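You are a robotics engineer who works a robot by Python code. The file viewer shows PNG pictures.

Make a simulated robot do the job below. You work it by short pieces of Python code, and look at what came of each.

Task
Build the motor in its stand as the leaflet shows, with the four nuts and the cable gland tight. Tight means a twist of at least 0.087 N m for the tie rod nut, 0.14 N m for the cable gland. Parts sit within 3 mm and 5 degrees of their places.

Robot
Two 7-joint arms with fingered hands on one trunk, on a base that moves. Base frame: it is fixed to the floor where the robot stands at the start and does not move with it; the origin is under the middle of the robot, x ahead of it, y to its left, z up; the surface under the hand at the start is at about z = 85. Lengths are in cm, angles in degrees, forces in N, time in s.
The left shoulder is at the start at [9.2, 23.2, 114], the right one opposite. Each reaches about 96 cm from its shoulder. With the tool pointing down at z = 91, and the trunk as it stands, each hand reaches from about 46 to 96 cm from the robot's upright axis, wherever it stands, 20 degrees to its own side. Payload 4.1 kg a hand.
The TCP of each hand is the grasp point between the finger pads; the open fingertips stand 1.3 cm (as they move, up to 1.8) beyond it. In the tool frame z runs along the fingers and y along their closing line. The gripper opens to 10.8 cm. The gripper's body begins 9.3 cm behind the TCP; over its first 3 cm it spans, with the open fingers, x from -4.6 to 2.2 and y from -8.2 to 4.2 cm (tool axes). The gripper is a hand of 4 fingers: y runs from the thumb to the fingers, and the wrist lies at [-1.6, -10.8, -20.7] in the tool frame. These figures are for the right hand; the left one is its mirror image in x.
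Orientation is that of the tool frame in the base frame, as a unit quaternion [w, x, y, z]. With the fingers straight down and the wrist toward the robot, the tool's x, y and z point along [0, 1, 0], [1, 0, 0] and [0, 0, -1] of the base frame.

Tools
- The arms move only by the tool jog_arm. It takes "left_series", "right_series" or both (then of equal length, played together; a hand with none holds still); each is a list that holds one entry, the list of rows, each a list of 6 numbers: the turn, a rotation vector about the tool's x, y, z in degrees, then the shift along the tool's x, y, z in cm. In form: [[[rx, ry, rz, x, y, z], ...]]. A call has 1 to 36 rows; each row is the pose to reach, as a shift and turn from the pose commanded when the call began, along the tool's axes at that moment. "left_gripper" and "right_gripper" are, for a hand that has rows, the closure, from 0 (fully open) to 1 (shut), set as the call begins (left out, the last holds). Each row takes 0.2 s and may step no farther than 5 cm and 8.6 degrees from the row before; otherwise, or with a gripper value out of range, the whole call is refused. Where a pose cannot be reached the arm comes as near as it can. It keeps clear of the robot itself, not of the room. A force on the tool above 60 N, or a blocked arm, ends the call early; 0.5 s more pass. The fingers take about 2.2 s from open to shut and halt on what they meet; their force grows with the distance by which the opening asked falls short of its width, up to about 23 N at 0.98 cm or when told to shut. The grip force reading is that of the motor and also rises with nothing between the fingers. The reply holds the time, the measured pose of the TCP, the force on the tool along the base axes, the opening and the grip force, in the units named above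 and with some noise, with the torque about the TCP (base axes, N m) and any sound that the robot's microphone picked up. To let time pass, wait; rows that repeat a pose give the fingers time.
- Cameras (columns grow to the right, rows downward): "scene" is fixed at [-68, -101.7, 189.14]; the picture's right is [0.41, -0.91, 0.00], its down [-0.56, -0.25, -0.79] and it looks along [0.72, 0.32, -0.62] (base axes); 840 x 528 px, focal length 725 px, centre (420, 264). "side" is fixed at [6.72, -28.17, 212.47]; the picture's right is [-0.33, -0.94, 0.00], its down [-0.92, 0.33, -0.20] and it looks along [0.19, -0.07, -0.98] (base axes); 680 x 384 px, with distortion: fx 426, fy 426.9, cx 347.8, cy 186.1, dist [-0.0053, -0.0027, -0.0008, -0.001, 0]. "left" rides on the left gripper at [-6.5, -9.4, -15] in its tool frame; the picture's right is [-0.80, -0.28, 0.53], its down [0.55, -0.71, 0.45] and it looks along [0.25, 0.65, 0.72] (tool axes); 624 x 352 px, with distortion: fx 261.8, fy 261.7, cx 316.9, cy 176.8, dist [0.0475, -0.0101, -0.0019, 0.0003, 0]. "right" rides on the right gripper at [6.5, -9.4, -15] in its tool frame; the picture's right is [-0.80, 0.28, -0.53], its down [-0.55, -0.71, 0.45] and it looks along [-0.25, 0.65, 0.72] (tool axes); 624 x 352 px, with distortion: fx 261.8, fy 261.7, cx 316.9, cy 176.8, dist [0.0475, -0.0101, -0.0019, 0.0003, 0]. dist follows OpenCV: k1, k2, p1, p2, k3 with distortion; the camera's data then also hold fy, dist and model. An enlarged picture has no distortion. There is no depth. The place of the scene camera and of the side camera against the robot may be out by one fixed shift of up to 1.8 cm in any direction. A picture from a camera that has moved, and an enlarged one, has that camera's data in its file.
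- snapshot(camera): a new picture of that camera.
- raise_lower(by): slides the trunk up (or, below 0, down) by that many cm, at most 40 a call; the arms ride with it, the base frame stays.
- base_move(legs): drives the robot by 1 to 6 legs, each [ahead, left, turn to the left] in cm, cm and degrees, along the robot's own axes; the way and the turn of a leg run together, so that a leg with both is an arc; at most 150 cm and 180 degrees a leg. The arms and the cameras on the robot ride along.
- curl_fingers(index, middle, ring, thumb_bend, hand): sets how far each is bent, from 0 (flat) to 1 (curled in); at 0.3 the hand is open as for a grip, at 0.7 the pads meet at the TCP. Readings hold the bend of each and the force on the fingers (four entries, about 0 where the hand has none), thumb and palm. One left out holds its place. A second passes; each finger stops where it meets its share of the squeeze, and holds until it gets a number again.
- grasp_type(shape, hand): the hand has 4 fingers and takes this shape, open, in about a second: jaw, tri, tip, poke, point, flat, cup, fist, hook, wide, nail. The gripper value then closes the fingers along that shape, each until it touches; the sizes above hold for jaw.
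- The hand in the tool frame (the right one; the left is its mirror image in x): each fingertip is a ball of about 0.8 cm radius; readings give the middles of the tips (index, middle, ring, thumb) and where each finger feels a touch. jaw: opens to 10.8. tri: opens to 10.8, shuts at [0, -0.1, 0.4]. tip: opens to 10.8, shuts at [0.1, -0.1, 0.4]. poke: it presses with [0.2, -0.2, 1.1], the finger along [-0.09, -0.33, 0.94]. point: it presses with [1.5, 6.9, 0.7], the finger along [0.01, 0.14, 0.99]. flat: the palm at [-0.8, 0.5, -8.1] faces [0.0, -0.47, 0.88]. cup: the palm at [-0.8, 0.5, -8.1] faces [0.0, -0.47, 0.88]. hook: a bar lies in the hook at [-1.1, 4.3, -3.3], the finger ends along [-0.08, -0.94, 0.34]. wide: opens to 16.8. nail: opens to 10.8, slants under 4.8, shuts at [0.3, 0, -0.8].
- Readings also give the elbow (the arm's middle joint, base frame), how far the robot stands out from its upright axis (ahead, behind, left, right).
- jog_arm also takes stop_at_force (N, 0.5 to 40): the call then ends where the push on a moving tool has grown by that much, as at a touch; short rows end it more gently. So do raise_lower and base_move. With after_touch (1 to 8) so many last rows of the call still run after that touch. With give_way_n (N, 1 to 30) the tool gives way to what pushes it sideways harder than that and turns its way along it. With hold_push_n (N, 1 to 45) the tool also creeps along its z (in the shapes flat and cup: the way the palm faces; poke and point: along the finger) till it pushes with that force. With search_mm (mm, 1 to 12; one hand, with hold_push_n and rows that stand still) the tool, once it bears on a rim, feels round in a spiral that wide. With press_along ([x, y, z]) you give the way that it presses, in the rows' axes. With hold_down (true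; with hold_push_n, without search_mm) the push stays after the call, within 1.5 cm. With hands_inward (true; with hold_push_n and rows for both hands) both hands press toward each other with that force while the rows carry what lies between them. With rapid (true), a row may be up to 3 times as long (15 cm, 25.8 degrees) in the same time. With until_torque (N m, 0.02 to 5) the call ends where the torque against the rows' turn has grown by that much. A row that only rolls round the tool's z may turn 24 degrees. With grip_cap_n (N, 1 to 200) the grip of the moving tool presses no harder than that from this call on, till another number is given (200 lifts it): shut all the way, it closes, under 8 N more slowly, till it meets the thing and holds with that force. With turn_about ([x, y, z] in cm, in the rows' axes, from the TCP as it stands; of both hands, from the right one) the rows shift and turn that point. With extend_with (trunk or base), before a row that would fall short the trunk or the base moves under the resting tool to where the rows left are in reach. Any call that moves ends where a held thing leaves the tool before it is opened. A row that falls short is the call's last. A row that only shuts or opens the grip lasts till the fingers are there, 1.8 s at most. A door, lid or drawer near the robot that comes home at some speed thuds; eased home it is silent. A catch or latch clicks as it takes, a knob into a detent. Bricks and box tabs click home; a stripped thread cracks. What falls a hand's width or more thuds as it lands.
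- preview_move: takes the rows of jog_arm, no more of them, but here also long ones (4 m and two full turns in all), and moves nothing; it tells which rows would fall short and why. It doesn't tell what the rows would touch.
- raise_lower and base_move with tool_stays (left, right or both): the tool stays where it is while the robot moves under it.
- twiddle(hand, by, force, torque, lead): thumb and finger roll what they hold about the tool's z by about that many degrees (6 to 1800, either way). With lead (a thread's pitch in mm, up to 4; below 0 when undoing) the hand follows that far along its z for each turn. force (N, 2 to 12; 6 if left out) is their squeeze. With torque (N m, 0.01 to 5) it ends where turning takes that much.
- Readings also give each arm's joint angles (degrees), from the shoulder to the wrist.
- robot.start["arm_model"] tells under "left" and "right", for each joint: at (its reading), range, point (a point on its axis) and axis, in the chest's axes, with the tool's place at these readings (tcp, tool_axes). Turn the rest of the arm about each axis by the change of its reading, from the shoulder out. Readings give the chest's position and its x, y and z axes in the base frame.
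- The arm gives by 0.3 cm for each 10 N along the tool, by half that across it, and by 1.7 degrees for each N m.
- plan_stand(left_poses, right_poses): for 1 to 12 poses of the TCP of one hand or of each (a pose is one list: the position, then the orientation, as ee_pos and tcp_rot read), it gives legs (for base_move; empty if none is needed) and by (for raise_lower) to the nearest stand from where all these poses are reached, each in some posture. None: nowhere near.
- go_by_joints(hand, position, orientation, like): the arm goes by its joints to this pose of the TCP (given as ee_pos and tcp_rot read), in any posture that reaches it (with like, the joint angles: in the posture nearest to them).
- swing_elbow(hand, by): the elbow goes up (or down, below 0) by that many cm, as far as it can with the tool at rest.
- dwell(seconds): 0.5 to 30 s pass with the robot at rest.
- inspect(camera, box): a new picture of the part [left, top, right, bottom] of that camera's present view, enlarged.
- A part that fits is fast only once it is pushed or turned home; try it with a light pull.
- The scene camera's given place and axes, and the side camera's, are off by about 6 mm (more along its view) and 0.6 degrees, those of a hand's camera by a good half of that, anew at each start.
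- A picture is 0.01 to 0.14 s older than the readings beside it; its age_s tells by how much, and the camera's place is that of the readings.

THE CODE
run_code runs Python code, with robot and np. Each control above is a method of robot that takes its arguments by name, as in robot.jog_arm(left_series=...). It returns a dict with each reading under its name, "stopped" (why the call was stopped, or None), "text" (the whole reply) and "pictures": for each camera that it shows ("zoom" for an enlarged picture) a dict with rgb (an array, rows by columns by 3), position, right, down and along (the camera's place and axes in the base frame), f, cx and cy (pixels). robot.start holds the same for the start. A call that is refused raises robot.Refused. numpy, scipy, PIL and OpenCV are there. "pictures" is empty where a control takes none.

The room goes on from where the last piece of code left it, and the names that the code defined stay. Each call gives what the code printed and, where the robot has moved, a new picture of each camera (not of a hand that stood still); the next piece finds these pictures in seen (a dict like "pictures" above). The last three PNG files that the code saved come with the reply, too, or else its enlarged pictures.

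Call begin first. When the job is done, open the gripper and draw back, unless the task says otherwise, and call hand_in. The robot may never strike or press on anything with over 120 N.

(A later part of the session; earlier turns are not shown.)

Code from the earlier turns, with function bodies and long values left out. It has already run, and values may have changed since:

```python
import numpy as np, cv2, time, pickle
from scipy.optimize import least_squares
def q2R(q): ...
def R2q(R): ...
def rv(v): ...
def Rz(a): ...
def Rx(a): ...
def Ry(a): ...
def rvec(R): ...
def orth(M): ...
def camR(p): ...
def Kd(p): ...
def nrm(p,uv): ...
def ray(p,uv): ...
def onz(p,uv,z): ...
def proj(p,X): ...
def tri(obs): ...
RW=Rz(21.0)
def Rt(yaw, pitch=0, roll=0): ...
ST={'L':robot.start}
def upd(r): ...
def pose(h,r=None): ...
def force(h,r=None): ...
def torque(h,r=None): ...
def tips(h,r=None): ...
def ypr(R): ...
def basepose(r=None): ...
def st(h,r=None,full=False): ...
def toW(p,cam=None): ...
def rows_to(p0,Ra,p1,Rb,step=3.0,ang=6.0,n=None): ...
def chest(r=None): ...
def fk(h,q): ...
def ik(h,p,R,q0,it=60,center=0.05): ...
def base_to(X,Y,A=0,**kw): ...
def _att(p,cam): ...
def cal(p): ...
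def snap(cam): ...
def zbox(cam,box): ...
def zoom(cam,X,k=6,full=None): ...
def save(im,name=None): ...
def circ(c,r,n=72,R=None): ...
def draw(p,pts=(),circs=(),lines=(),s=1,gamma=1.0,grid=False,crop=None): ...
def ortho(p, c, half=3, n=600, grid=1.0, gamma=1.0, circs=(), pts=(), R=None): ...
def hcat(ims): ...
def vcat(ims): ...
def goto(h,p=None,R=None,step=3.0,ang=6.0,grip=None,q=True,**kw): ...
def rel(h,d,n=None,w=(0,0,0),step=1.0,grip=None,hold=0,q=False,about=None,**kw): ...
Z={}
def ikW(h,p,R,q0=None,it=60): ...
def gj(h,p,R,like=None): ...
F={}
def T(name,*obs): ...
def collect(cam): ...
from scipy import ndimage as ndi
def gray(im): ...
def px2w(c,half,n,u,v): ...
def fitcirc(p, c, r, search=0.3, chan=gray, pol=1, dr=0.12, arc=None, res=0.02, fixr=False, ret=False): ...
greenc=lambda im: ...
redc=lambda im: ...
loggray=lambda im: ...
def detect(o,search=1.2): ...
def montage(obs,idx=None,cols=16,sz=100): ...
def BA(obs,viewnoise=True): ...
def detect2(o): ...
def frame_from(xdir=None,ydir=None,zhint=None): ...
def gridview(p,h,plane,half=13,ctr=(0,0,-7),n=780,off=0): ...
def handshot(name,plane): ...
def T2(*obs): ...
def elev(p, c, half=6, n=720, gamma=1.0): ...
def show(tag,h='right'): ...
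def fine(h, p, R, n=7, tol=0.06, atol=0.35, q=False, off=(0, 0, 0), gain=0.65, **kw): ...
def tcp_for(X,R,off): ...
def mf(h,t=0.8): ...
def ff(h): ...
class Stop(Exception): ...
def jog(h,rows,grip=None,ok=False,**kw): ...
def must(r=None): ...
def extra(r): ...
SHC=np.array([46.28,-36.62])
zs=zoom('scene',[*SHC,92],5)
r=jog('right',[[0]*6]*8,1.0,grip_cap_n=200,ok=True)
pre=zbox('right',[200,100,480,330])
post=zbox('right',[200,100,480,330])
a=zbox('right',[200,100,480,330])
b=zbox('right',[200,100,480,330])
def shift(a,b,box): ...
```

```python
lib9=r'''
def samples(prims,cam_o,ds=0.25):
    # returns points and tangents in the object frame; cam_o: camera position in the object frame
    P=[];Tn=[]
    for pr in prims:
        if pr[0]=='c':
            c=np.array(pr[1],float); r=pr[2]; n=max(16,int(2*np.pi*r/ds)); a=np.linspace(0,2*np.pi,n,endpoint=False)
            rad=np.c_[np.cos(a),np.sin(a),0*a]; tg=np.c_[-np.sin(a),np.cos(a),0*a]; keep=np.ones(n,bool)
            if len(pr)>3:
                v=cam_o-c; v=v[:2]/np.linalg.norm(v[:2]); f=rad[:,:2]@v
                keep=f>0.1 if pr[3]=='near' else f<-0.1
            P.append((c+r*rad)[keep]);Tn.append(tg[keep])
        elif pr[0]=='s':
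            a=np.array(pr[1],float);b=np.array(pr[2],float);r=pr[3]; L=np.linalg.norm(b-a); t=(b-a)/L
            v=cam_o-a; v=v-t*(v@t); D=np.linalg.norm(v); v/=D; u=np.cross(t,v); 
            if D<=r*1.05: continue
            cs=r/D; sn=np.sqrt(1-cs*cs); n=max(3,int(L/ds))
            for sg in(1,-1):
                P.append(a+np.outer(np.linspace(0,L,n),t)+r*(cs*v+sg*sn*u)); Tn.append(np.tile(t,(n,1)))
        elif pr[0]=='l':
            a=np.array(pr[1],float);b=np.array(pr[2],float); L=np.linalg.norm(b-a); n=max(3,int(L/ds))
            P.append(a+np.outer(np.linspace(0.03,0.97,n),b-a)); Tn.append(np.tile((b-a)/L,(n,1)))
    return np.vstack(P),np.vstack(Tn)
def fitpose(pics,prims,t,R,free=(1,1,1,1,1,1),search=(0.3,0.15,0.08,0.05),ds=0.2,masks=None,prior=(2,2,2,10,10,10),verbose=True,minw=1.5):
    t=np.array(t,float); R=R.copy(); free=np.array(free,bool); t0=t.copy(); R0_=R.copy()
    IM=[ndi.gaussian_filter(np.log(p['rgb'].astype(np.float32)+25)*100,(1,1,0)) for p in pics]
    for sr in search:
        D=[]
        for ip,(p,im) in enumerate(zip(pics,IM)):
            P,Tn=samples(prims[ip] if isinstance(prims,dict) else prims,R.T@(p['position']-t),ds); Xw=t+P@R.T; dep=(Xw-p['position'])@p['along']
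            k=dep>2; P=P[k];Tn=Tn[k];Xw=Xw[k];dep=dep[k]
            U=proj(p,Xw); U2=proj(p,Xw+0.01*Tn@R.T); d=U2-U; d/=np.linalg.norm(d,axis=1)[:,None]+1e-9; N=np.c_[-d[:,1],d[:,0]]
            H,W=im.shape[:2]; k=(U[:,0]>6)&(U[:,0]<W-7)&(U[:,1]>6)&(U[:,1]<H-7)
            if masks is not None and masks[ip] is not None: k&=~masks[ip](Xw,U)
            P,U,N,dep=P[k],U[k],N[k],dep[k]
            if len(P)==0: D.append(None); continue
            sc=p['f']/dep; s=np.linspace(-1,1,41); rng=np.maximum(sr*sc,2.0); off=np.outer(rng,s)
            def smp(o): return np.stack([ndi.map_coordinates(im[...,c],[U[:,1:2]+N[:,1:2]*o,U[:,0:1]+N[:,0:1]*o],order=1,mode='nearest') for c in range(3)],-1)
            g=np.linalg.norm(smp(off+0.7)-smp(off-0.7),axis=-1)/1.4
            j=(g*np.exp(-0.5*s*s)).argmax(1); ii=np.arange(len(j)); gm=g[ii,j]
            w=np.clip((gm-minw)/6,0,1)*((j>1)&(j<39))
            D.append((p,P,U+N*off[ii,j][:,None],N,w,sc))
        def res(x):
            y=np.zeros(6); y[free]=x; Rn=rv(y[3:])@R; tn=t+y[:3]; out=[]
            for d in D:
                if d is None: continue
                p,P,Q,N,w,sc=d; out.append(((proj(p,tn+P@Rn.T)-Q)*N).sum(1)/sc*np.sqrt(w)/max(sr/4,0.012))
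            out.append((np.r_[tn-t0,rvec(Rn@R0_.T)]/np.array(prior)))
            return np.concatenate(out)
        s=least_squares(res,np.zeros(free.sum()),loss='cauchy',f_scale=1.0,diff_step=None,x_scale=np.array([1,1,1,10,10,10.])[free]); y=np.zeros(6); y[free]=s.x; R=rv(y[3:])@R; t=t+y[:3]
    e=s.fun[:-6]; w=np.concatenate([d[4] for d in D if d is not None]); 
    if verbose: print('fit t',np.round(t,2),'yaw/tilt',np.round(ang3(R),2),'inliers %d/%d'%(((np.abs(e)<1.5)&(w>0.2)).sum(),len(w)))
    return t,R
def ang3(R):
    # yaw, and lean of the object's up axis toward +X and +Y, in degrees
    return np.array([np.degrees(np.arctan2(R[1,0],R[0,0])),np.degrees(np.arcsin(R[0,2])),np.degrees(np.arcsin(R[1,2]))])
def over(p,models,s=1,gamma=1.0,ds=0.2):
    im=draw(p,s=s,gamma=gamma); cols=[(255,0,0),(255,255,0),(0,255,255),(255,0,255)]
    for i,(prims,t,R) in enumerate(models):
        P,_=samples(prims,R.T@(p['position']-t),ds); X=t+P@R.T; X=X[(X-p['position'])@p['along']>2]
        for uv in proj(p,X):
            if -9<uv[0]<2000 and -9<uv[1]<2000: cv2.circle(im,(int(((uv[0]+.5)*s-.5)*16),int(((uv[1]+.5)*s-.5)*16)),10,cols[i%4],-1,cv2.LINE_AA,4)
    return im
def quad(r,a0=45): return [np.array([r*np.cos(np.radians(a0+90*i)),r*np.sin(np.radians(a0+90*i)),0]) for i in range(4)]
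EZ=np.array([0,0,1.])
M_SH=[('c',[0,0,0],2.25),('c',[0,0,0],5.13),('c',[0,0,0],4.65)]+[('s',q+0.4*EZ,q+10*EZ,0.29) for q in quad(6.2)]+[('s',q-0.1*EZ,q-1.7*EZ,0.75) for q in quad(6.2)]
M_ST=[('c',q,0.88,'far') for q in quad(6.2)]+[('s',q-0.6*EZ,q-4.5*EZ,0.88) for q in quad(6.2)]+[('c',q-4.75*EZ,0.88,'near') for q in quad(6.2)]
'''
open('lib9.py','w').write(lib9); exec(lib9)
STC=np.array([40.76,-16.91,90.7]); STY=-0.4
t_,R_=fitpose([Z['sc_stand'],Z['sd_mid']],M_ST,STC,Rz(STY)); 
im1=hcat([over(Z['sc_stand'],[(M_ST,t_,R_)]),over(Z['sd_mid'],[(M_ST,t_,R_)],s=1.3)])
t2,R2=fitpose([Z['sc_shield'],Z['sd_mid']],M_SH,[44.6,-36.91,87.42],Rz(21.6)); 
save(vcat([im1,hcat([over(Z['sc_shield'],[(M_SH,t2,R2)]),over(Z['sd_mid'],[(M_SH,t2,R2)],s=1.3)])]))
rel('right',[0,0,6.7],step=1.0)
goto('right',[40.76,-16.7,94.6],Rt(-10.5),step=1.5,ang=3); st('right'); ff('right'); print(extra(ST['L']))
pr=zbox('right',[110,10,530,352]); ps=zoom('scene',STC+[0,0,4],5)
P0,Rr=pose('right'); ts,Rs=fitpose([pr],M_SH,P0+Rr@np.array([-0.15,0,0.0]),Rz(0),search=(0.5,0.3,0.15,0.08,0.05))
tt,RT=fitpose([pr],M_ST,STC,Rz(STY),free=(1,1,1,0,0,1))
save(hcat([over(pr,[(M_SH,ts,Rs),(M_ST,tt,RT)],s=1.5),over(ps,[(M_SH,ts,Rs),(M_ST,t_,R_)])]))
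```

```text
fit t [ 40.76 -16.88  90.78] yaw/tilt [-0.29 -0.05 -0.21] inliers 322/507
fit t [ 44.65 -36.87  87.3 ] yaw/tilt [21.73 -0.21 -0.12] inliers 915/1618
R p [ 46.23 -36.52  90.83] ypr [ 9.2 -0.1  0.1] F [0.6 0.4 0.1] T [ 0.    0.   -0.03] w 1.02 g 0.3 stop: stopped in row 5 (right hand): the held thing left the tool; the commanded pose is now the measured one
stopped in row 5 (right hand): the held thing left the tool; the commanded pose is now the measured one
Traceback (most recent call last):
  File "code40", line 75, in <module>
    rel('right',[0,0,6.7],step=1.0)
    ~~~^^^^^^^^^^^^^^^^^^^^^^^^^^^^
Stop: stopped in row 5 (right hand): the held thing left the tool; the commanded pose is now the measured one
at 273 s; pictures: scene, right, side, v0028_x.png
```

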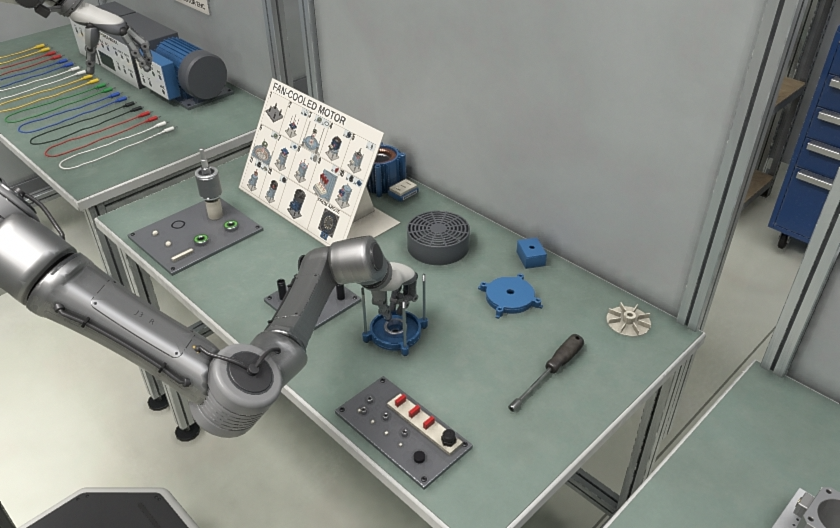

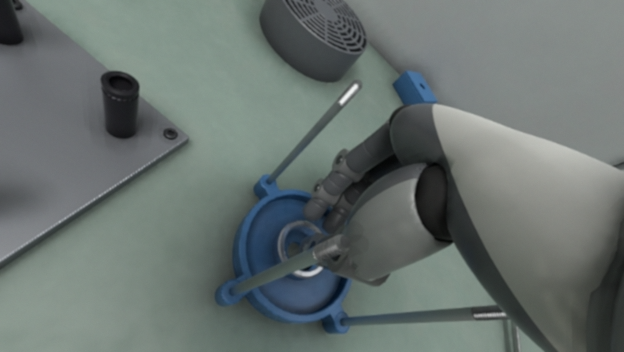

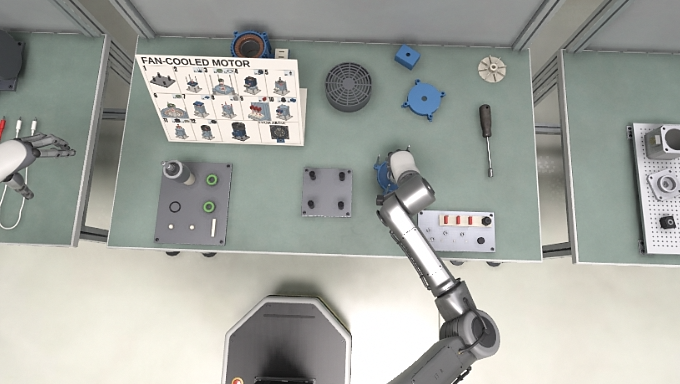

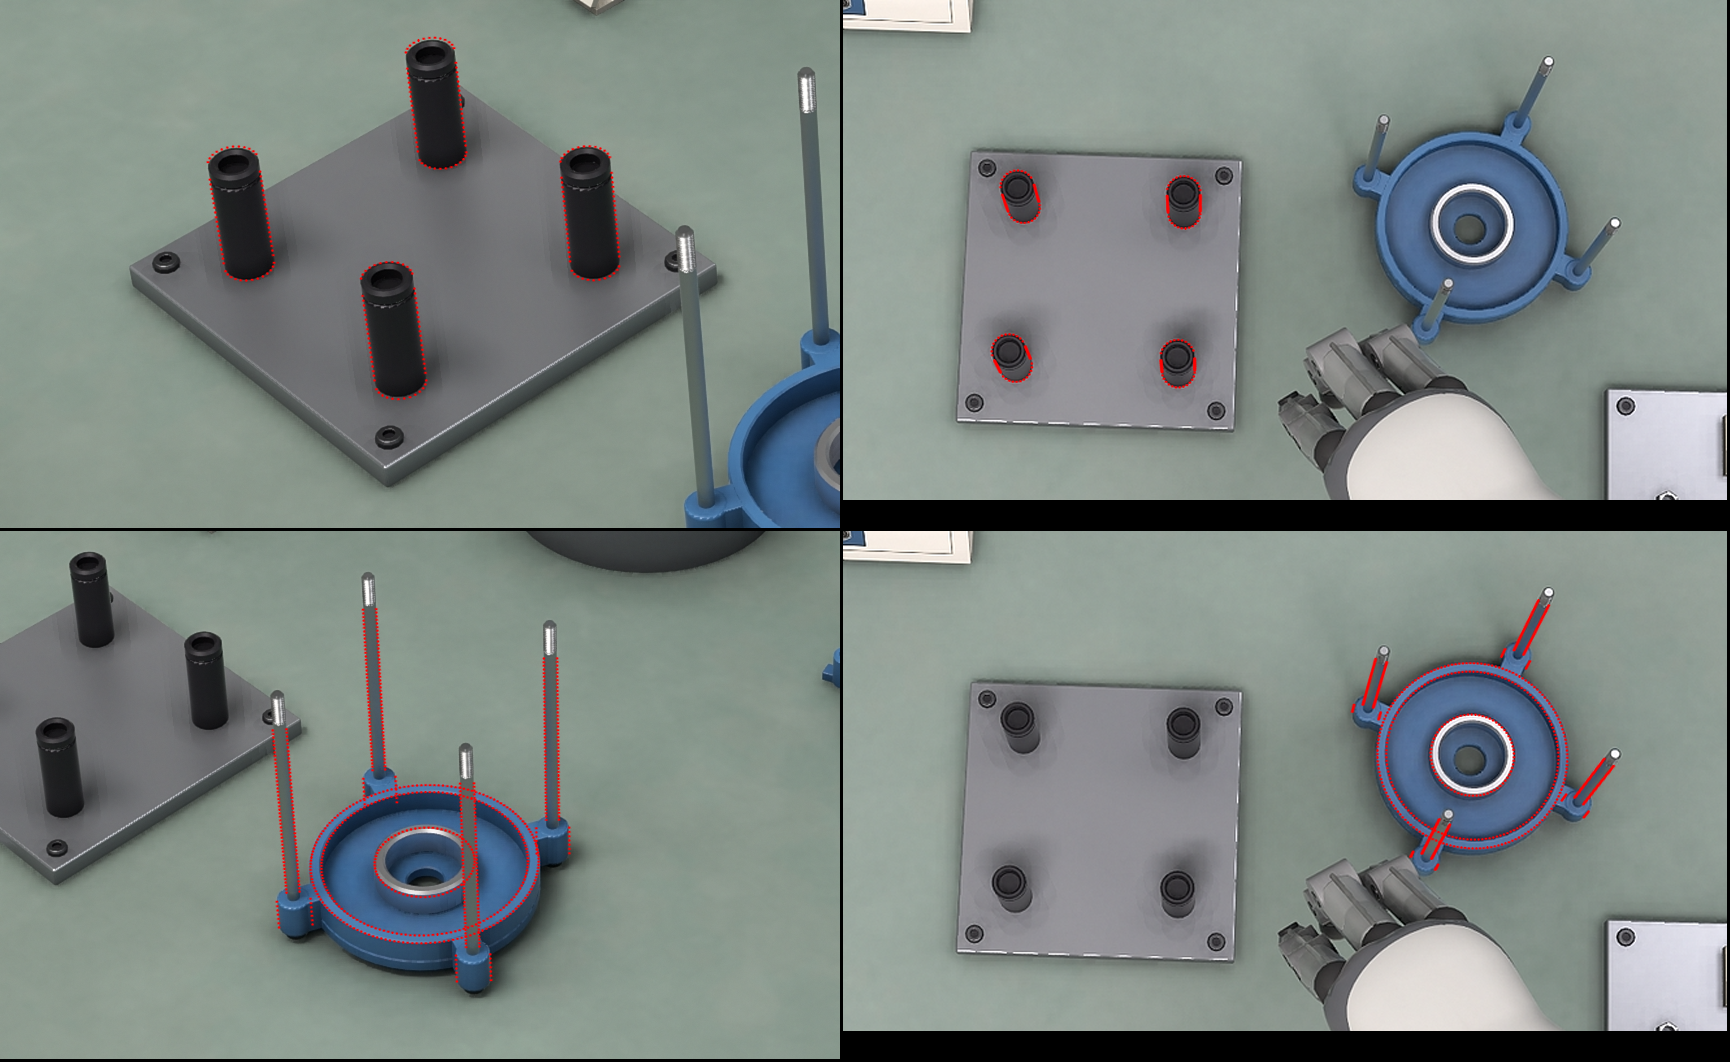

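```python
jog('right',[[0]*6]*3,0.6,ok=True)
rel('right',[0,0,12],step=1.5,stop_at_force=3); must()
PN=F['p_NR'].copy(); Rg=Rt(0)
goto('right',[PN[0],PN[1],103],Rg); goto('right',[PN[0],PN[1],93],Rg); fine('right',[PN[0],PN[1],93],Rg,tol=0.1,off=[-0.1,0,0])
must(rel('right',[0,0,-3.6],step=0.5,stop_at_force=3))
r=jog('right',[[0]*6]*8,1.0); st('right'); ff('right'); print(extra(r)); print(mf('right'))
z0=pose('right')[0][2]
for i in range(8):
    r=rel('right',[0,0,0.15],n=1,hold=2,ok=True,q=True); print(round(pose('right')[0][2]-z0,2),RW@np.array(r['right_mean force']),r['right_finger forces'],r['right_gripper_width'],extra(r),r['right_fingertips'][0],r['right_fingertips'][3])
    if r['stopped']: break
```

```text
R p [ 46.09 -36.42 102.93] ypr [ 9.2 -0.1  0.1] F [0.1 0.  0.6] T [-0.06 -0.01 -0.02] w 4.13 g 0.0 stop: None
fine 1 err [ 0.04 -0.02  0.09] R p [ 36.4  -21.17  93.09] ypr [-0.2  0.  -0.2] F [0.2 1.1 0.4] T [-0.01  0.03 -0.01] w 4.17 g 0.0 stop: None
R p [ 36.36 -21.16  89.5 ] ypr [-0.2  0.  -0.2] F [ 0.3 -0.1 -0.1] T [-0.01  0.02 -0.01] w 4.17 g 0.1 stop: None
R p [ 36.38 -21.15  89.51] ypr [-0.2  0.1 -0.1] F [ 2.1 -0.1  0.7] T [-0.03 -0.06 -0.01] w 0.86 g 16.9 stop: None
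  tips [[0.98, 0.98, 0.49], [-0.95, 1.16, 0.42], [-2.62, -0.36, -7.13], [-0.02, -1.4, 0.24]] ff [8.6, 11.0, 0.1, 0.1, 14.2, 0.1] w 0.86 g 16.9
right_touch: [[0.59, 0.65, 0.4], [-0.61, 0.84, 0.55], -, [-0.13, -0.86, 0.36]]
[0.955 0.024 0.06 ]
0.0 [ 1.89  -0.013 -2.56 ] [9.8, 10.4, 0.0, 0.0, 18.8, 0.0] 0.85 right_touch: [[0.75, 0.62, 0.4], [-0.76, 0.79, 0.54], -, [0.04, -0.84, 0.1]] [1.01, 0.86, 0.33] [-0.11, -1.22, 0.14]
0.04 [-0.671  0.074 -5.37 ] [9.7, 10.8, 0.0, 0.0, 19.1, 0.1] 0.75 right_touch: [[0.67, 0.61, 0.43], [-0.7, 0.82, 0.48], -, [0.07, -0.78, 0.21]] [1.09, 0.95, 0.39] [-0.11, -1.22, 0.14]
0.15 [ 0.319  0.733 -9.35 ] [16.2, 14.7, 0.0, 0.0, 17.4, 0.0] 0.76 right_touch: [[0.51, 0.67, 0.38], [-0.79, 0.82, 0.62], -, [0.01, -0.81, 0.17]] [0.86, 1.03, 0.38] [-0.11, -1.22, 0.14]
0.19 [ -0.608   1.92  -13.79 ] [15.0, 13.6, 0.0, 0.0, 17.2, 0.1] 0.75 right_touch: [[0.51, 0.64, 0.35], [-0.86, 0.84, 0.52], -, [0.0, -0.74, 0.17]] [0.86, 1.03, 0.38] [-0.11, -1.22, 0.14]
0.26 [  0.156   3.027 -15.74 ] [15.9, 18.0, 0.0, 0.1, 18.5, 0.0] 0.73 right_touch: [[0.5, 0.71, 0.36], [-0.74, 0.81, 0.72], -, [-0.02, -0.79, 0.18]] [0.86, 1.03, 0.38] [-0.11, -1.22, 0.14]
0.29 [  0.697   3.513 -17.02 ] [14.8, 16.0, 0.0, 0.0, 18.1, 0.0] 0.76 right_touch: [[0.5, 0.66, 0.44], [-0.66, 0.79, 0.59], -, [-0.03, -0.8, 0.29]] [0.86, 1.03, 0.38] [-0.11, -1.22, 0.14]
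0.45 [  1.451   2.806 -17.3  ] [13.8, 13.7, 0.1, 0.0, 17.9, 0.1] 0.76 right_touch: [[0.55, 0.82, 0.39], [-0.71, 0.97, 0.51], -, [-0.04, -0.6, 0.19]] [0.85, 1.04, 0.44] [-0.05, -1.17, 0.2]
0.62 [ -0.939   2.585 -16.96 ] [12.6, 13.3, 0.0, 0.1, 18.9, 0.0] 0.76 right_touch: [[0.46, 0.82, 0.42], [-0.74, 0.87, 0.51], -, [-0.03, -0.7, 0.22]] [0.85, 1.12, 0.41] [-0.03, -1.29, 0.2]
at 299 s; pictures: scene, right, side
```

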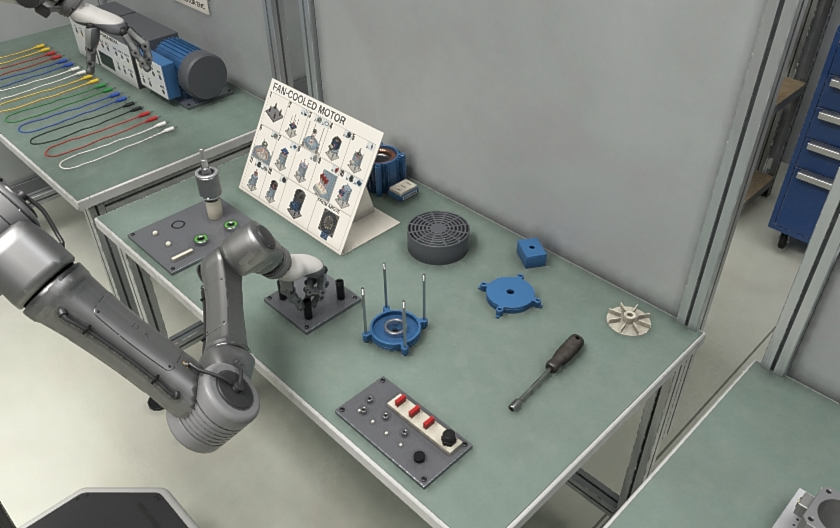

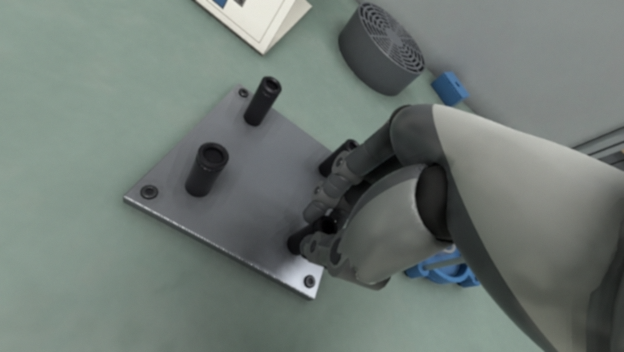

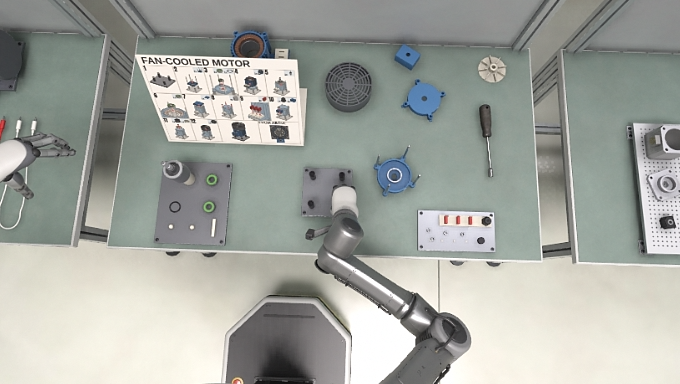

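```python
rel('right',[0,0,-0.55],n=2)
jog('right',[[0]*6]*4,0.6,ok=True); rel('right',[0,0,14],step=2)
goto('right',[40,-40,106],Rt(15))
def meas_shield(t0,yaw,extra_pics=()):
    fr=snap('right'); zr=zoom('right',t0+[0,0,3],2.2,full=fr); zs=zoom('scene',t0+[0,0,4],4.5); zd=zoom('side',t0+[0,0,4],6)
    t,R=fitpose([zs,zd],M_SH,t0,Rz(yaw),free=(1,1,0,0,0,1),search=(0.7,0.5,0.3,0.15,0.08,0.05))
    t2,R2=fitpose([zr],M_SH,t,R,free=(1,1,0,0,0,1))
    save(hcat([over(zs,[(M_SH,t,R)]),over(zr,[(M_SH,t2,R2)],s=1.5)])); return t,R,t2,R2
tS,RS,t2,R2=meas_shield(np.array([46.2,-37.0,87.33]),19.3)
```

```text
R p [ 36.29 -21.05  90.  ] ypr [-0.1  0.1 -0.1] F [ 0.6  0.7 -5.9] T [-0.03 -0.06  0.04] w 0.8 g 23.0 stop: None
    right_touch: [[0.46, 0.75, 0.38], [-0.69, 0.9, 0.51], -, [-0.01, -0.69, 0.24]]
R p [ 36.09 -21.05 104.3 ] ypr [-0.2  0.1 -0.1] F [ 0.5 -0.2  0.8] T [ 0.05  0.01 -0.01] w 4.39 g 0.1 stop: None
R p [ 40.31 -40.27 105.8 ] ypr [15.2  0.3  0.3] F [-0.6 -0.1 -0.1] T [ 0.   -0.01  0.01] w 4.39 g 0.1 stop: None
    
fit t [ 46.21 -37.09  87.33] yaw/tilt [19.13  0.    0.  ] inliers 842/1618
fit t [ 46.08 -36.94  87.33] yaw/tilt [19.29  0.    0.  ] inliers 410/809
at 307 s; pictures: scene, right, side, v0029_x.png
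```

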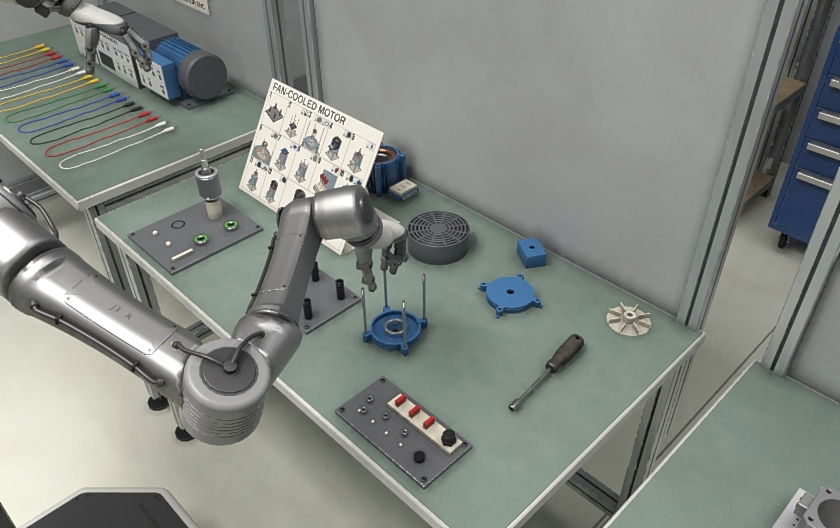

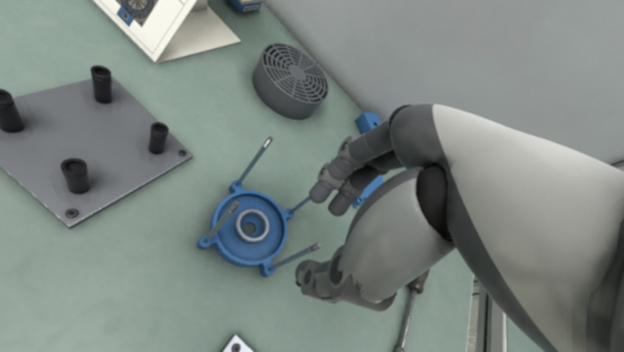

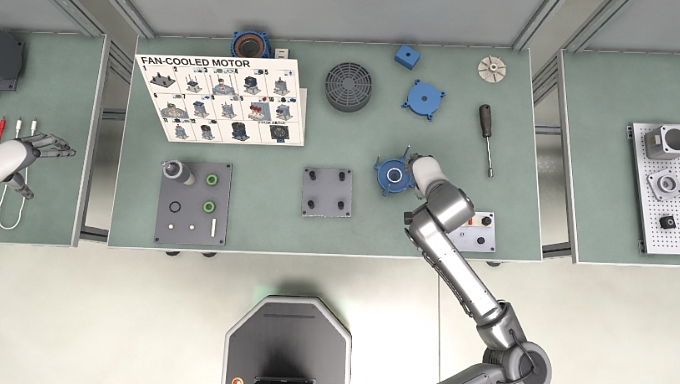

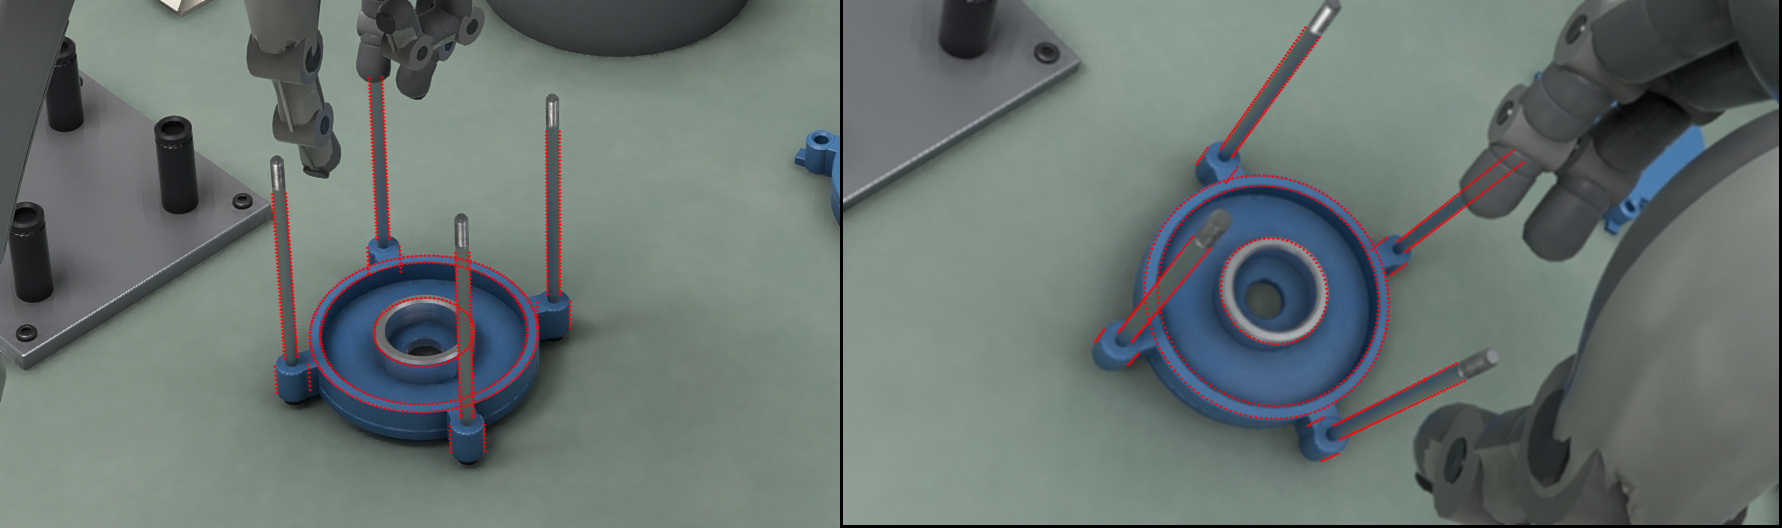

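```python
SHC=np.array([46.18,-37.05]); Rg=Rt(9.2); off=[-0.15,0,0]
goto('right',tcp_for([*SHC,104],Rg,off),Rg,grip=0.545); fine('right',[*SHC,102],Rg,off=off,tol=0.1)
must(rel('right',[0,0,-8],stop_at_force=2.5))
must(rel('right',[0,0,-4.6],step=0.5,stop_at_force=2.5))
fine('right',[*SHC,89.2],Rg,off=off,tol=0.1); 
rel('right',[0,0,-2.2],step=0.2,stop_at_force=2.5); ff('right')
r=jog('right',[[0]*6]*10,1.0,hold_push_n=5); st('right'); ff('right'); print(extra(r)); print(mf('right'))
HBOX=[170,5,500,352]
def inhand(prims,T0,box,h='right',free=(1,1,1,1,1,1),search=(0.2,0.1,0.06,0.04),verbose=False):
    p=zbox(h,box); P0,R=p['hand']; t,Ro=fitpose([p],prims,P0+R@T0[0],R@T0[1],free=free,search=search,verbose=verbose)
    return (R.T@(t-P0),R.T@Ro),p,(t,Ro)
P0,R=pose('right'); T0=(R.T@(np.array([*SHC,87.33])-P0),R.T@Rz(19.2))
T1,p,w=inhand(M_SH,T0,HBOX); print(T1[0],ang3(w[1]))
def chk(tag):
    global T1,p,w
    T1,p,w=inhand(M_SH,T1,HBOX); r=ST['L']; print(tag,'z',round(pose('right')[0][2],2),'inhand',np.round(T1[0],2),np.round(ang3(w[1]),1),'F',np.round(force('right'),1),r['right_finger forces'],r['right_gripper_width'])
for i in range(3): rel('right',[0,0,0.3],n=2,hold=1,q=True); chk('up')
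save(over(p,[(M_SH,*w)],s=1.5))
```

```text
fine 6 err [-0.01 -0.04  0.02] R p [ 46.14 -36.94 102.02] ypr [ 9.3 -0.   0.2] F [ 0.1 -0.1  0.1] T [ 0.01  0.   -0.02] w 4.91 g 0.0 stop: None
R p [ 46.1  -36.93  93.82] ypr [ 9.3 -0.   0.2] F [-0.4 -0.6 -0.8] T [-0.02 -0.03 -0.01] w 4.91 g 0.2 stop: None
R p [ 46.31 -37.09  89.31] ypr [ 9.3 -0.   0.2] F [-0.  -0.5  0.5] T [ 0.01  0.05 -0.03] w 4.91 g 0.1 stop: None
fine 2 err [ 0.03 -0.06  0.02] R p [ 46.18 -36.96  89.22] ypr [ 9.3 -0.   0.2] F [-0.3 -0.3  0.8] T [-0.    0.01 -0.02] w 4.91 g 0.1 stop: None
R p [ 46.19 -36.75  87.5 ] ypr [ 9.3 -0.   0.2] F [ 0.1 -1.5  0.9] T [0.   0.   0.02] w 4.85 g 0.2 stop: stopped in row 11 (right hand): the force on the tool changed by as much as was asked; the commanded pose now lies on the row's line, as far along as the tool got
    right_touch: [-, -, -, [0.09, -3.67, 1.28]] | stopped in row 11 (right hand): the force on the tool changed by as much as was asked; the commanded pose now lies on the row's line, as far along as the tool got
  tips [[0.94, 3.2, 0.35], [-0.85, 3.22, 0.41], [-2.69, -0.81, -5.93], [-0.21, -3.38, 0.29]] ff [0.1, 0.0, 0.1, 0.0, 1.1, 0.0] w 4.85 g 0.2
R p [ 46.14 -36.78  87.45] ypr [ 9.2 -0.2  0.1] F [-1.2 -0.3  3.9] T [-0.01  0.07 -0.03] w 3.62 g 23.1 stop: None
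  tips [[0.99, 2.47, 0.35], [-1.03, 2.82, 0.43], [-2.79, -0.41, -7.1], [-0.2, -2.68, 0.3]] ff [8.9, 11.6, 0.0, 0.0, 25.1, 0.1] w 3.62 g 23.1
right_touch: [[0.77, 2.02, 0.36], [-0.86, 2.26, 0.36], -, [-0.15, -2.23, 0.32]]
[-1.509  0.471  4.23 ]
[-0.189 -0.073  0.202] [18.985  1.027 -0.397]
up z 87.34 inhand [-0.07 -0.09  0.06] [19.1  0.9 -0.4] F [ 0.7 -0.8  0.9] [6.9, 9.6, 0.1, 0.1, 14.7, 0.0] 3.7
up z 87.53 inhand [-0.11 -0.09  0.1 ] [18.7  1.6 -1.4] F [ 0.2  0.6 -3.6] [10.0, 11.1, 0.0, 0.0, 20.8, 0.0] 3.66
up z 87.97 inhand [-0.11  0.05  0.23] [18.8  1.5 -1.2] F [ 0.5  0.5 -4. ] [9.8, 10.6, 0.1, 0.1, 20.1, 0.0] 3.52
at 329 s; pictures: scene, right, side, v0030_x.png
```

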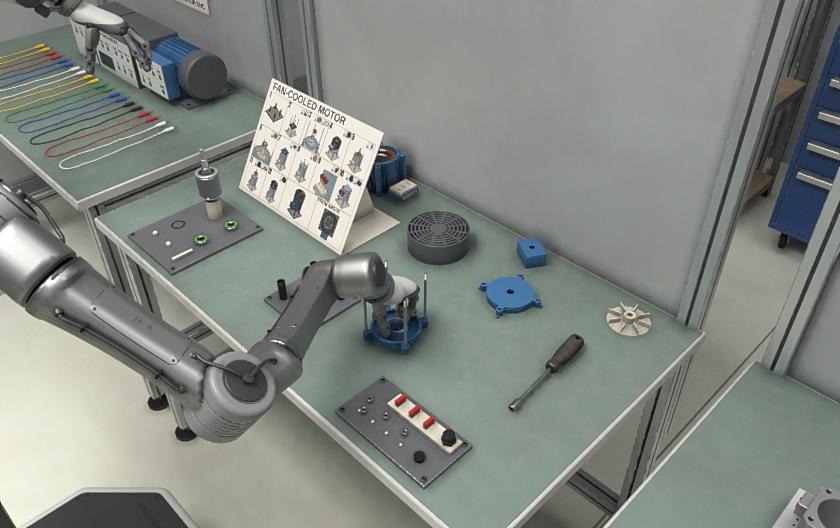

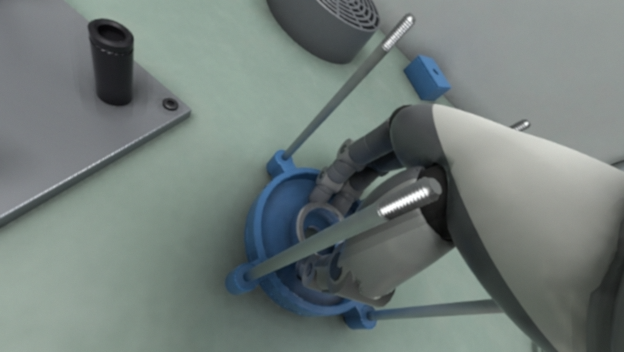

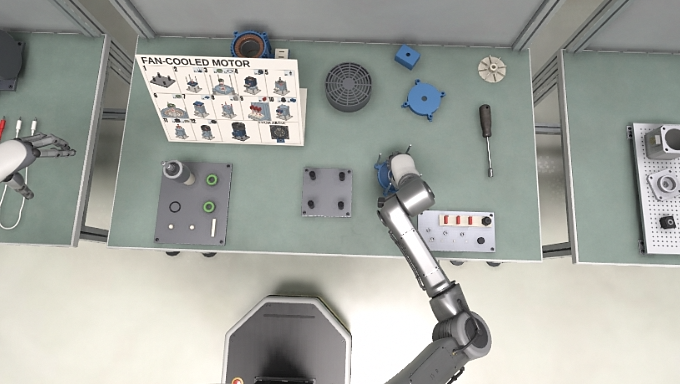

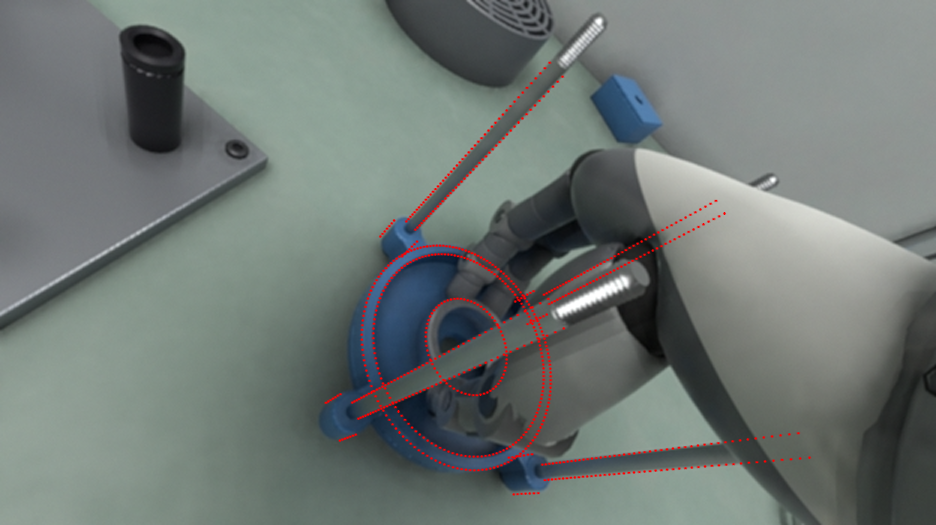

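```python
EB=[200,130,420,345]
ref=zbox('right',EB); f0=snap('right')
def z_of(uv,z=ref): 
    n=nrm(f0,uv)[0]; return np.array([z['f']*n[0]+z['cx'],z['f']*n[1]+z['cy']])
boxes=[[int(c[0]-22),int(c[1]-22),int(c[0]+22),int(c[1]+22)] for c in map(z_of,[(242,279),(281,163),(358,316),(380,212)])]
def track(a,b,box,m=25):
    A=a['rgb'][box[1]:box[3],box[0]:box[2]]; x0=max(box[0]-m,0);y0=max(box[1]-m,0); B=b['rgb'][y0:box[3]+m,x0:box[2]+m]
    S=cv2.matchTemplate(cv2.resize(B,None,fx=4,fy=4,interpolation=cv2.INTER_CUBIC),cv2.resize(A,None,fx=4,fy=4,interpolation=cv2.INTER_CUBIC),cv2.TM_CCOEFF_NORMED); _,mx,_,loc=cv2.minMaxLoc(S)
    return np.array([loc[0]/4+x0-box[0],loc[1]/4+y0-box[1]])
def chk(tag):
    b=zbox('right',EB); r=ST['L']; print(tag,'t',r['clock'],'z',round(pose('right')[0][2],2),[list(map(float,track(ref,b,bx))) for bx in boxes],'F',np.round(force('right'),1),r['right_finger forces'],r['right_gripper_width'],r['right_grip_force'])
print('px/cm',ref['f']/19)
chk('0')
rel('right',[3,0,0],step=0.3,q=True); chk('x slow')
rel('right',[-3,0,0],step=0.3,q=True); chk('x slow back')
rel('right',[3,0,0],step=1.0,q=True); chk('x 1')
rel('right',[-3,0,0],step=1.0,q=True); chk('x 1 back')
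```

```text
px/cm 22.689473684210526
0 t 329.2 z 87.97 [[0.0, 0.0], [0.0, 0.0], [0.0, 0.0], [0.0, 0.0]] F [ 0.5  0.5 -4. ] [9.8, 10.6, 0.1, 0.1, 20.1, 0.0] 3.52 23.2
x slow t 331.7 z 88.1 [[0.25, 0.5], [-0.5, 0.0], [0.0, 0.0], [1.75, 1.5]] F [ 0.4  0.5 -5. ] [9.6, 10.8, 0.0, 0.1, 20.0, 0.0] 3.52 23.0
x slow back t 334.2 z 88.06 [[0.5, 1.75], [-1.5, 0.0], [0.25, -0.75], [3.5, 4.25]] F [ 0.8 -0.2 -4.4] [9.6, 11.2, 0.0, 0.1, 20.1, 0.1] 3.51 23.1
x 1 t 335.6 z 88.0 [[0.5, 1.75], [-1.5, 0.0], [0.25, -0.5], [4.25, 5.0]] F [-0.8 -0.3 -4.7] [9.6, 11.1, 0.0, 0.0, 20.1, 0.0] 3.51 23.1
x 1 back t 336.7 z 87.88 [[0.0, 2.0], [-2.5, 1.0], [1.5, -1.25], [-6.25, -1.5]] F [ 0.5 -0.1 -4.7] [9.1, 11.3, 0.0, 0.0, 19.8, 0.1] 3.46 23.3
at 337 s; pictures: scene, side, 575_zoom.png, 577_zoom.png, 579_zoom.png
```

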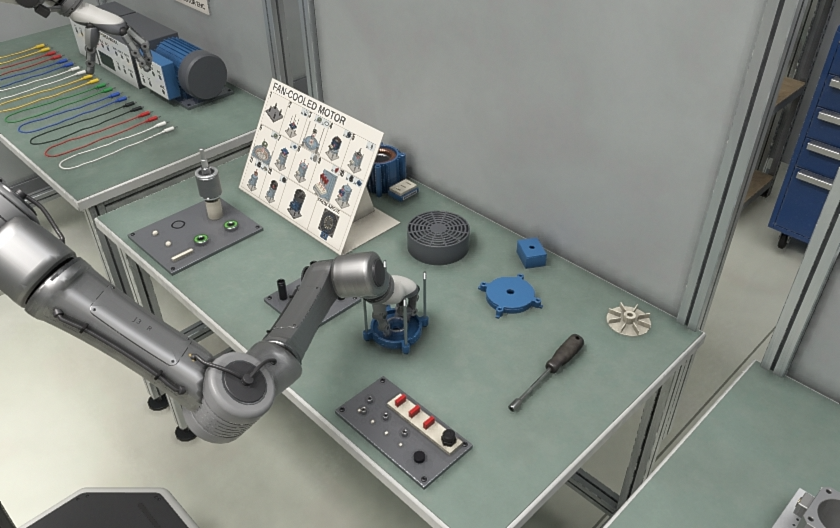

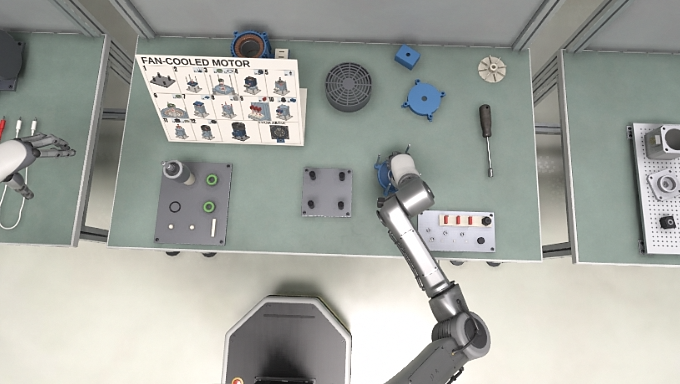

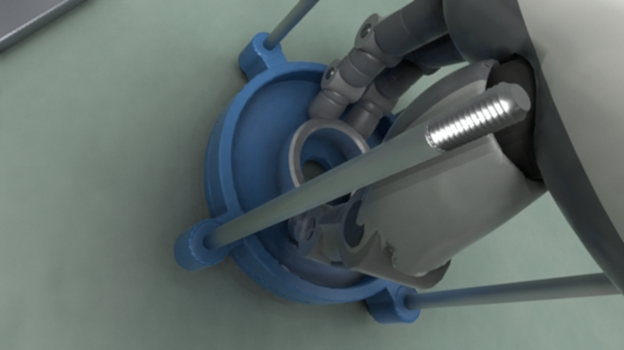

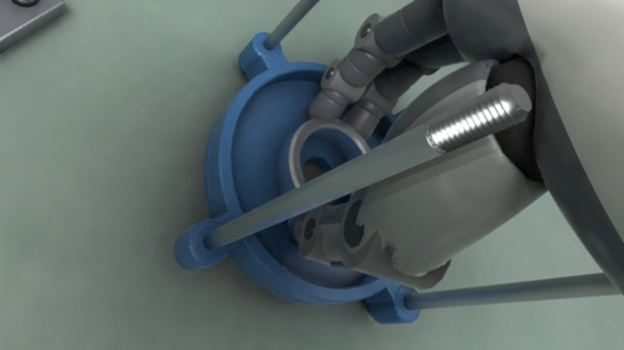

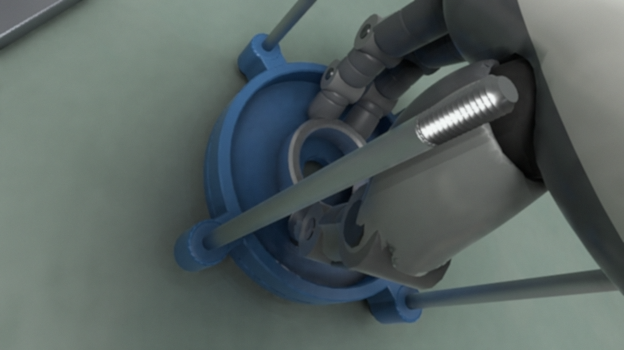

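```python
print(extra(ST['L'])); ff('right')
rel('right',[0,0,-0.9],step=0.1,stop_at_force=4.5); ff('right'); print(mf('right'))
jog('right',[[0]*6]*4,0.56,ok=True); ff('right')
rel('right',[0,0,15],step=1.0,stop_at_force=3); must()
goto('right',[40,-42,106],Rt(15))
tS,RS,t2,R2=meas_shield(np.array([46.2,-37.0,87.33]),19.3)
```

```text
right_touch: [[0.77, 2.04, 0.4], [-0.78, 2.35, 0.44], -, [-0.22, -2.12, 0.26]]
  tips [[0.94, 2.51, 0.37], [-0.9, 2.91, 0.36], [-2.79, -0.41, -7.1], [-0.21, -2.56, 0.28]] ff [9.1, 11.3, 0.0, 0.0, 19.8, 0.1] w 3.46 g 23.3
R p [ 46.18 -37.    87.45] ypr [ 9.2  0.2 -0.1] F [ 0.3 -0.2 -1.6] T [ 0.02 -0.05 -0.03] w 3.46 g 22.5 stop: stopped in row 9 (right hand): the force on the tool changed by as much as was asked; the commanded pose now lies on the row's line, as far along as the tool got
    right_touch: [[0.85, 2.04, 0.41], [-0.8, 2.31, 0.37], -, [-0.18, -2.1, 0.23]] | stopped in row 9 (right hand): the force on the tool changed by as much as was asked; the commanded pose now lies on the row's line, as far along as the tool got
  tips [[0.94, 2.51, 0.37], [-0.9, 2.91, 0.36], [-2.79, -0.41, -7.1], [-0.21, -2.56, 0.28]] ff [9.2, 11.6, 0.0, 0.1, 20.2, 0.0] w 3.46 g 22.5
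[-0.035 -0.495 -2.22 ]
  tips [[0.92, 3.2, 0.35], [-1.01, 3.2, 0.38], [-2.74, -0.7, -5.98], [-0.32, -3.17, 0.3]] ff [0.0, 0.0, 0.1, 0.0, 0.0, 0.0] w 4.76 g 0.2
R p [ 46.22 -37.04 102.34] ypr [ 9.3  0.1 -0.2] F [ 1.  -0.1  0.6] T [-0.   -0.02  0.  ] w 4.75 g 0.0 stop: None
fit t [ 46.24 -37.17  87.33] yaw/tilt [19.36  0.    0.  ] inliers 879/1618
fit t [ 46.11 -37.06  87.33] yaw/tilt [19.37  0.    0.  ] inliers 406/809
at 349 s; pictures: scene, right, side, v0031_x.png
```

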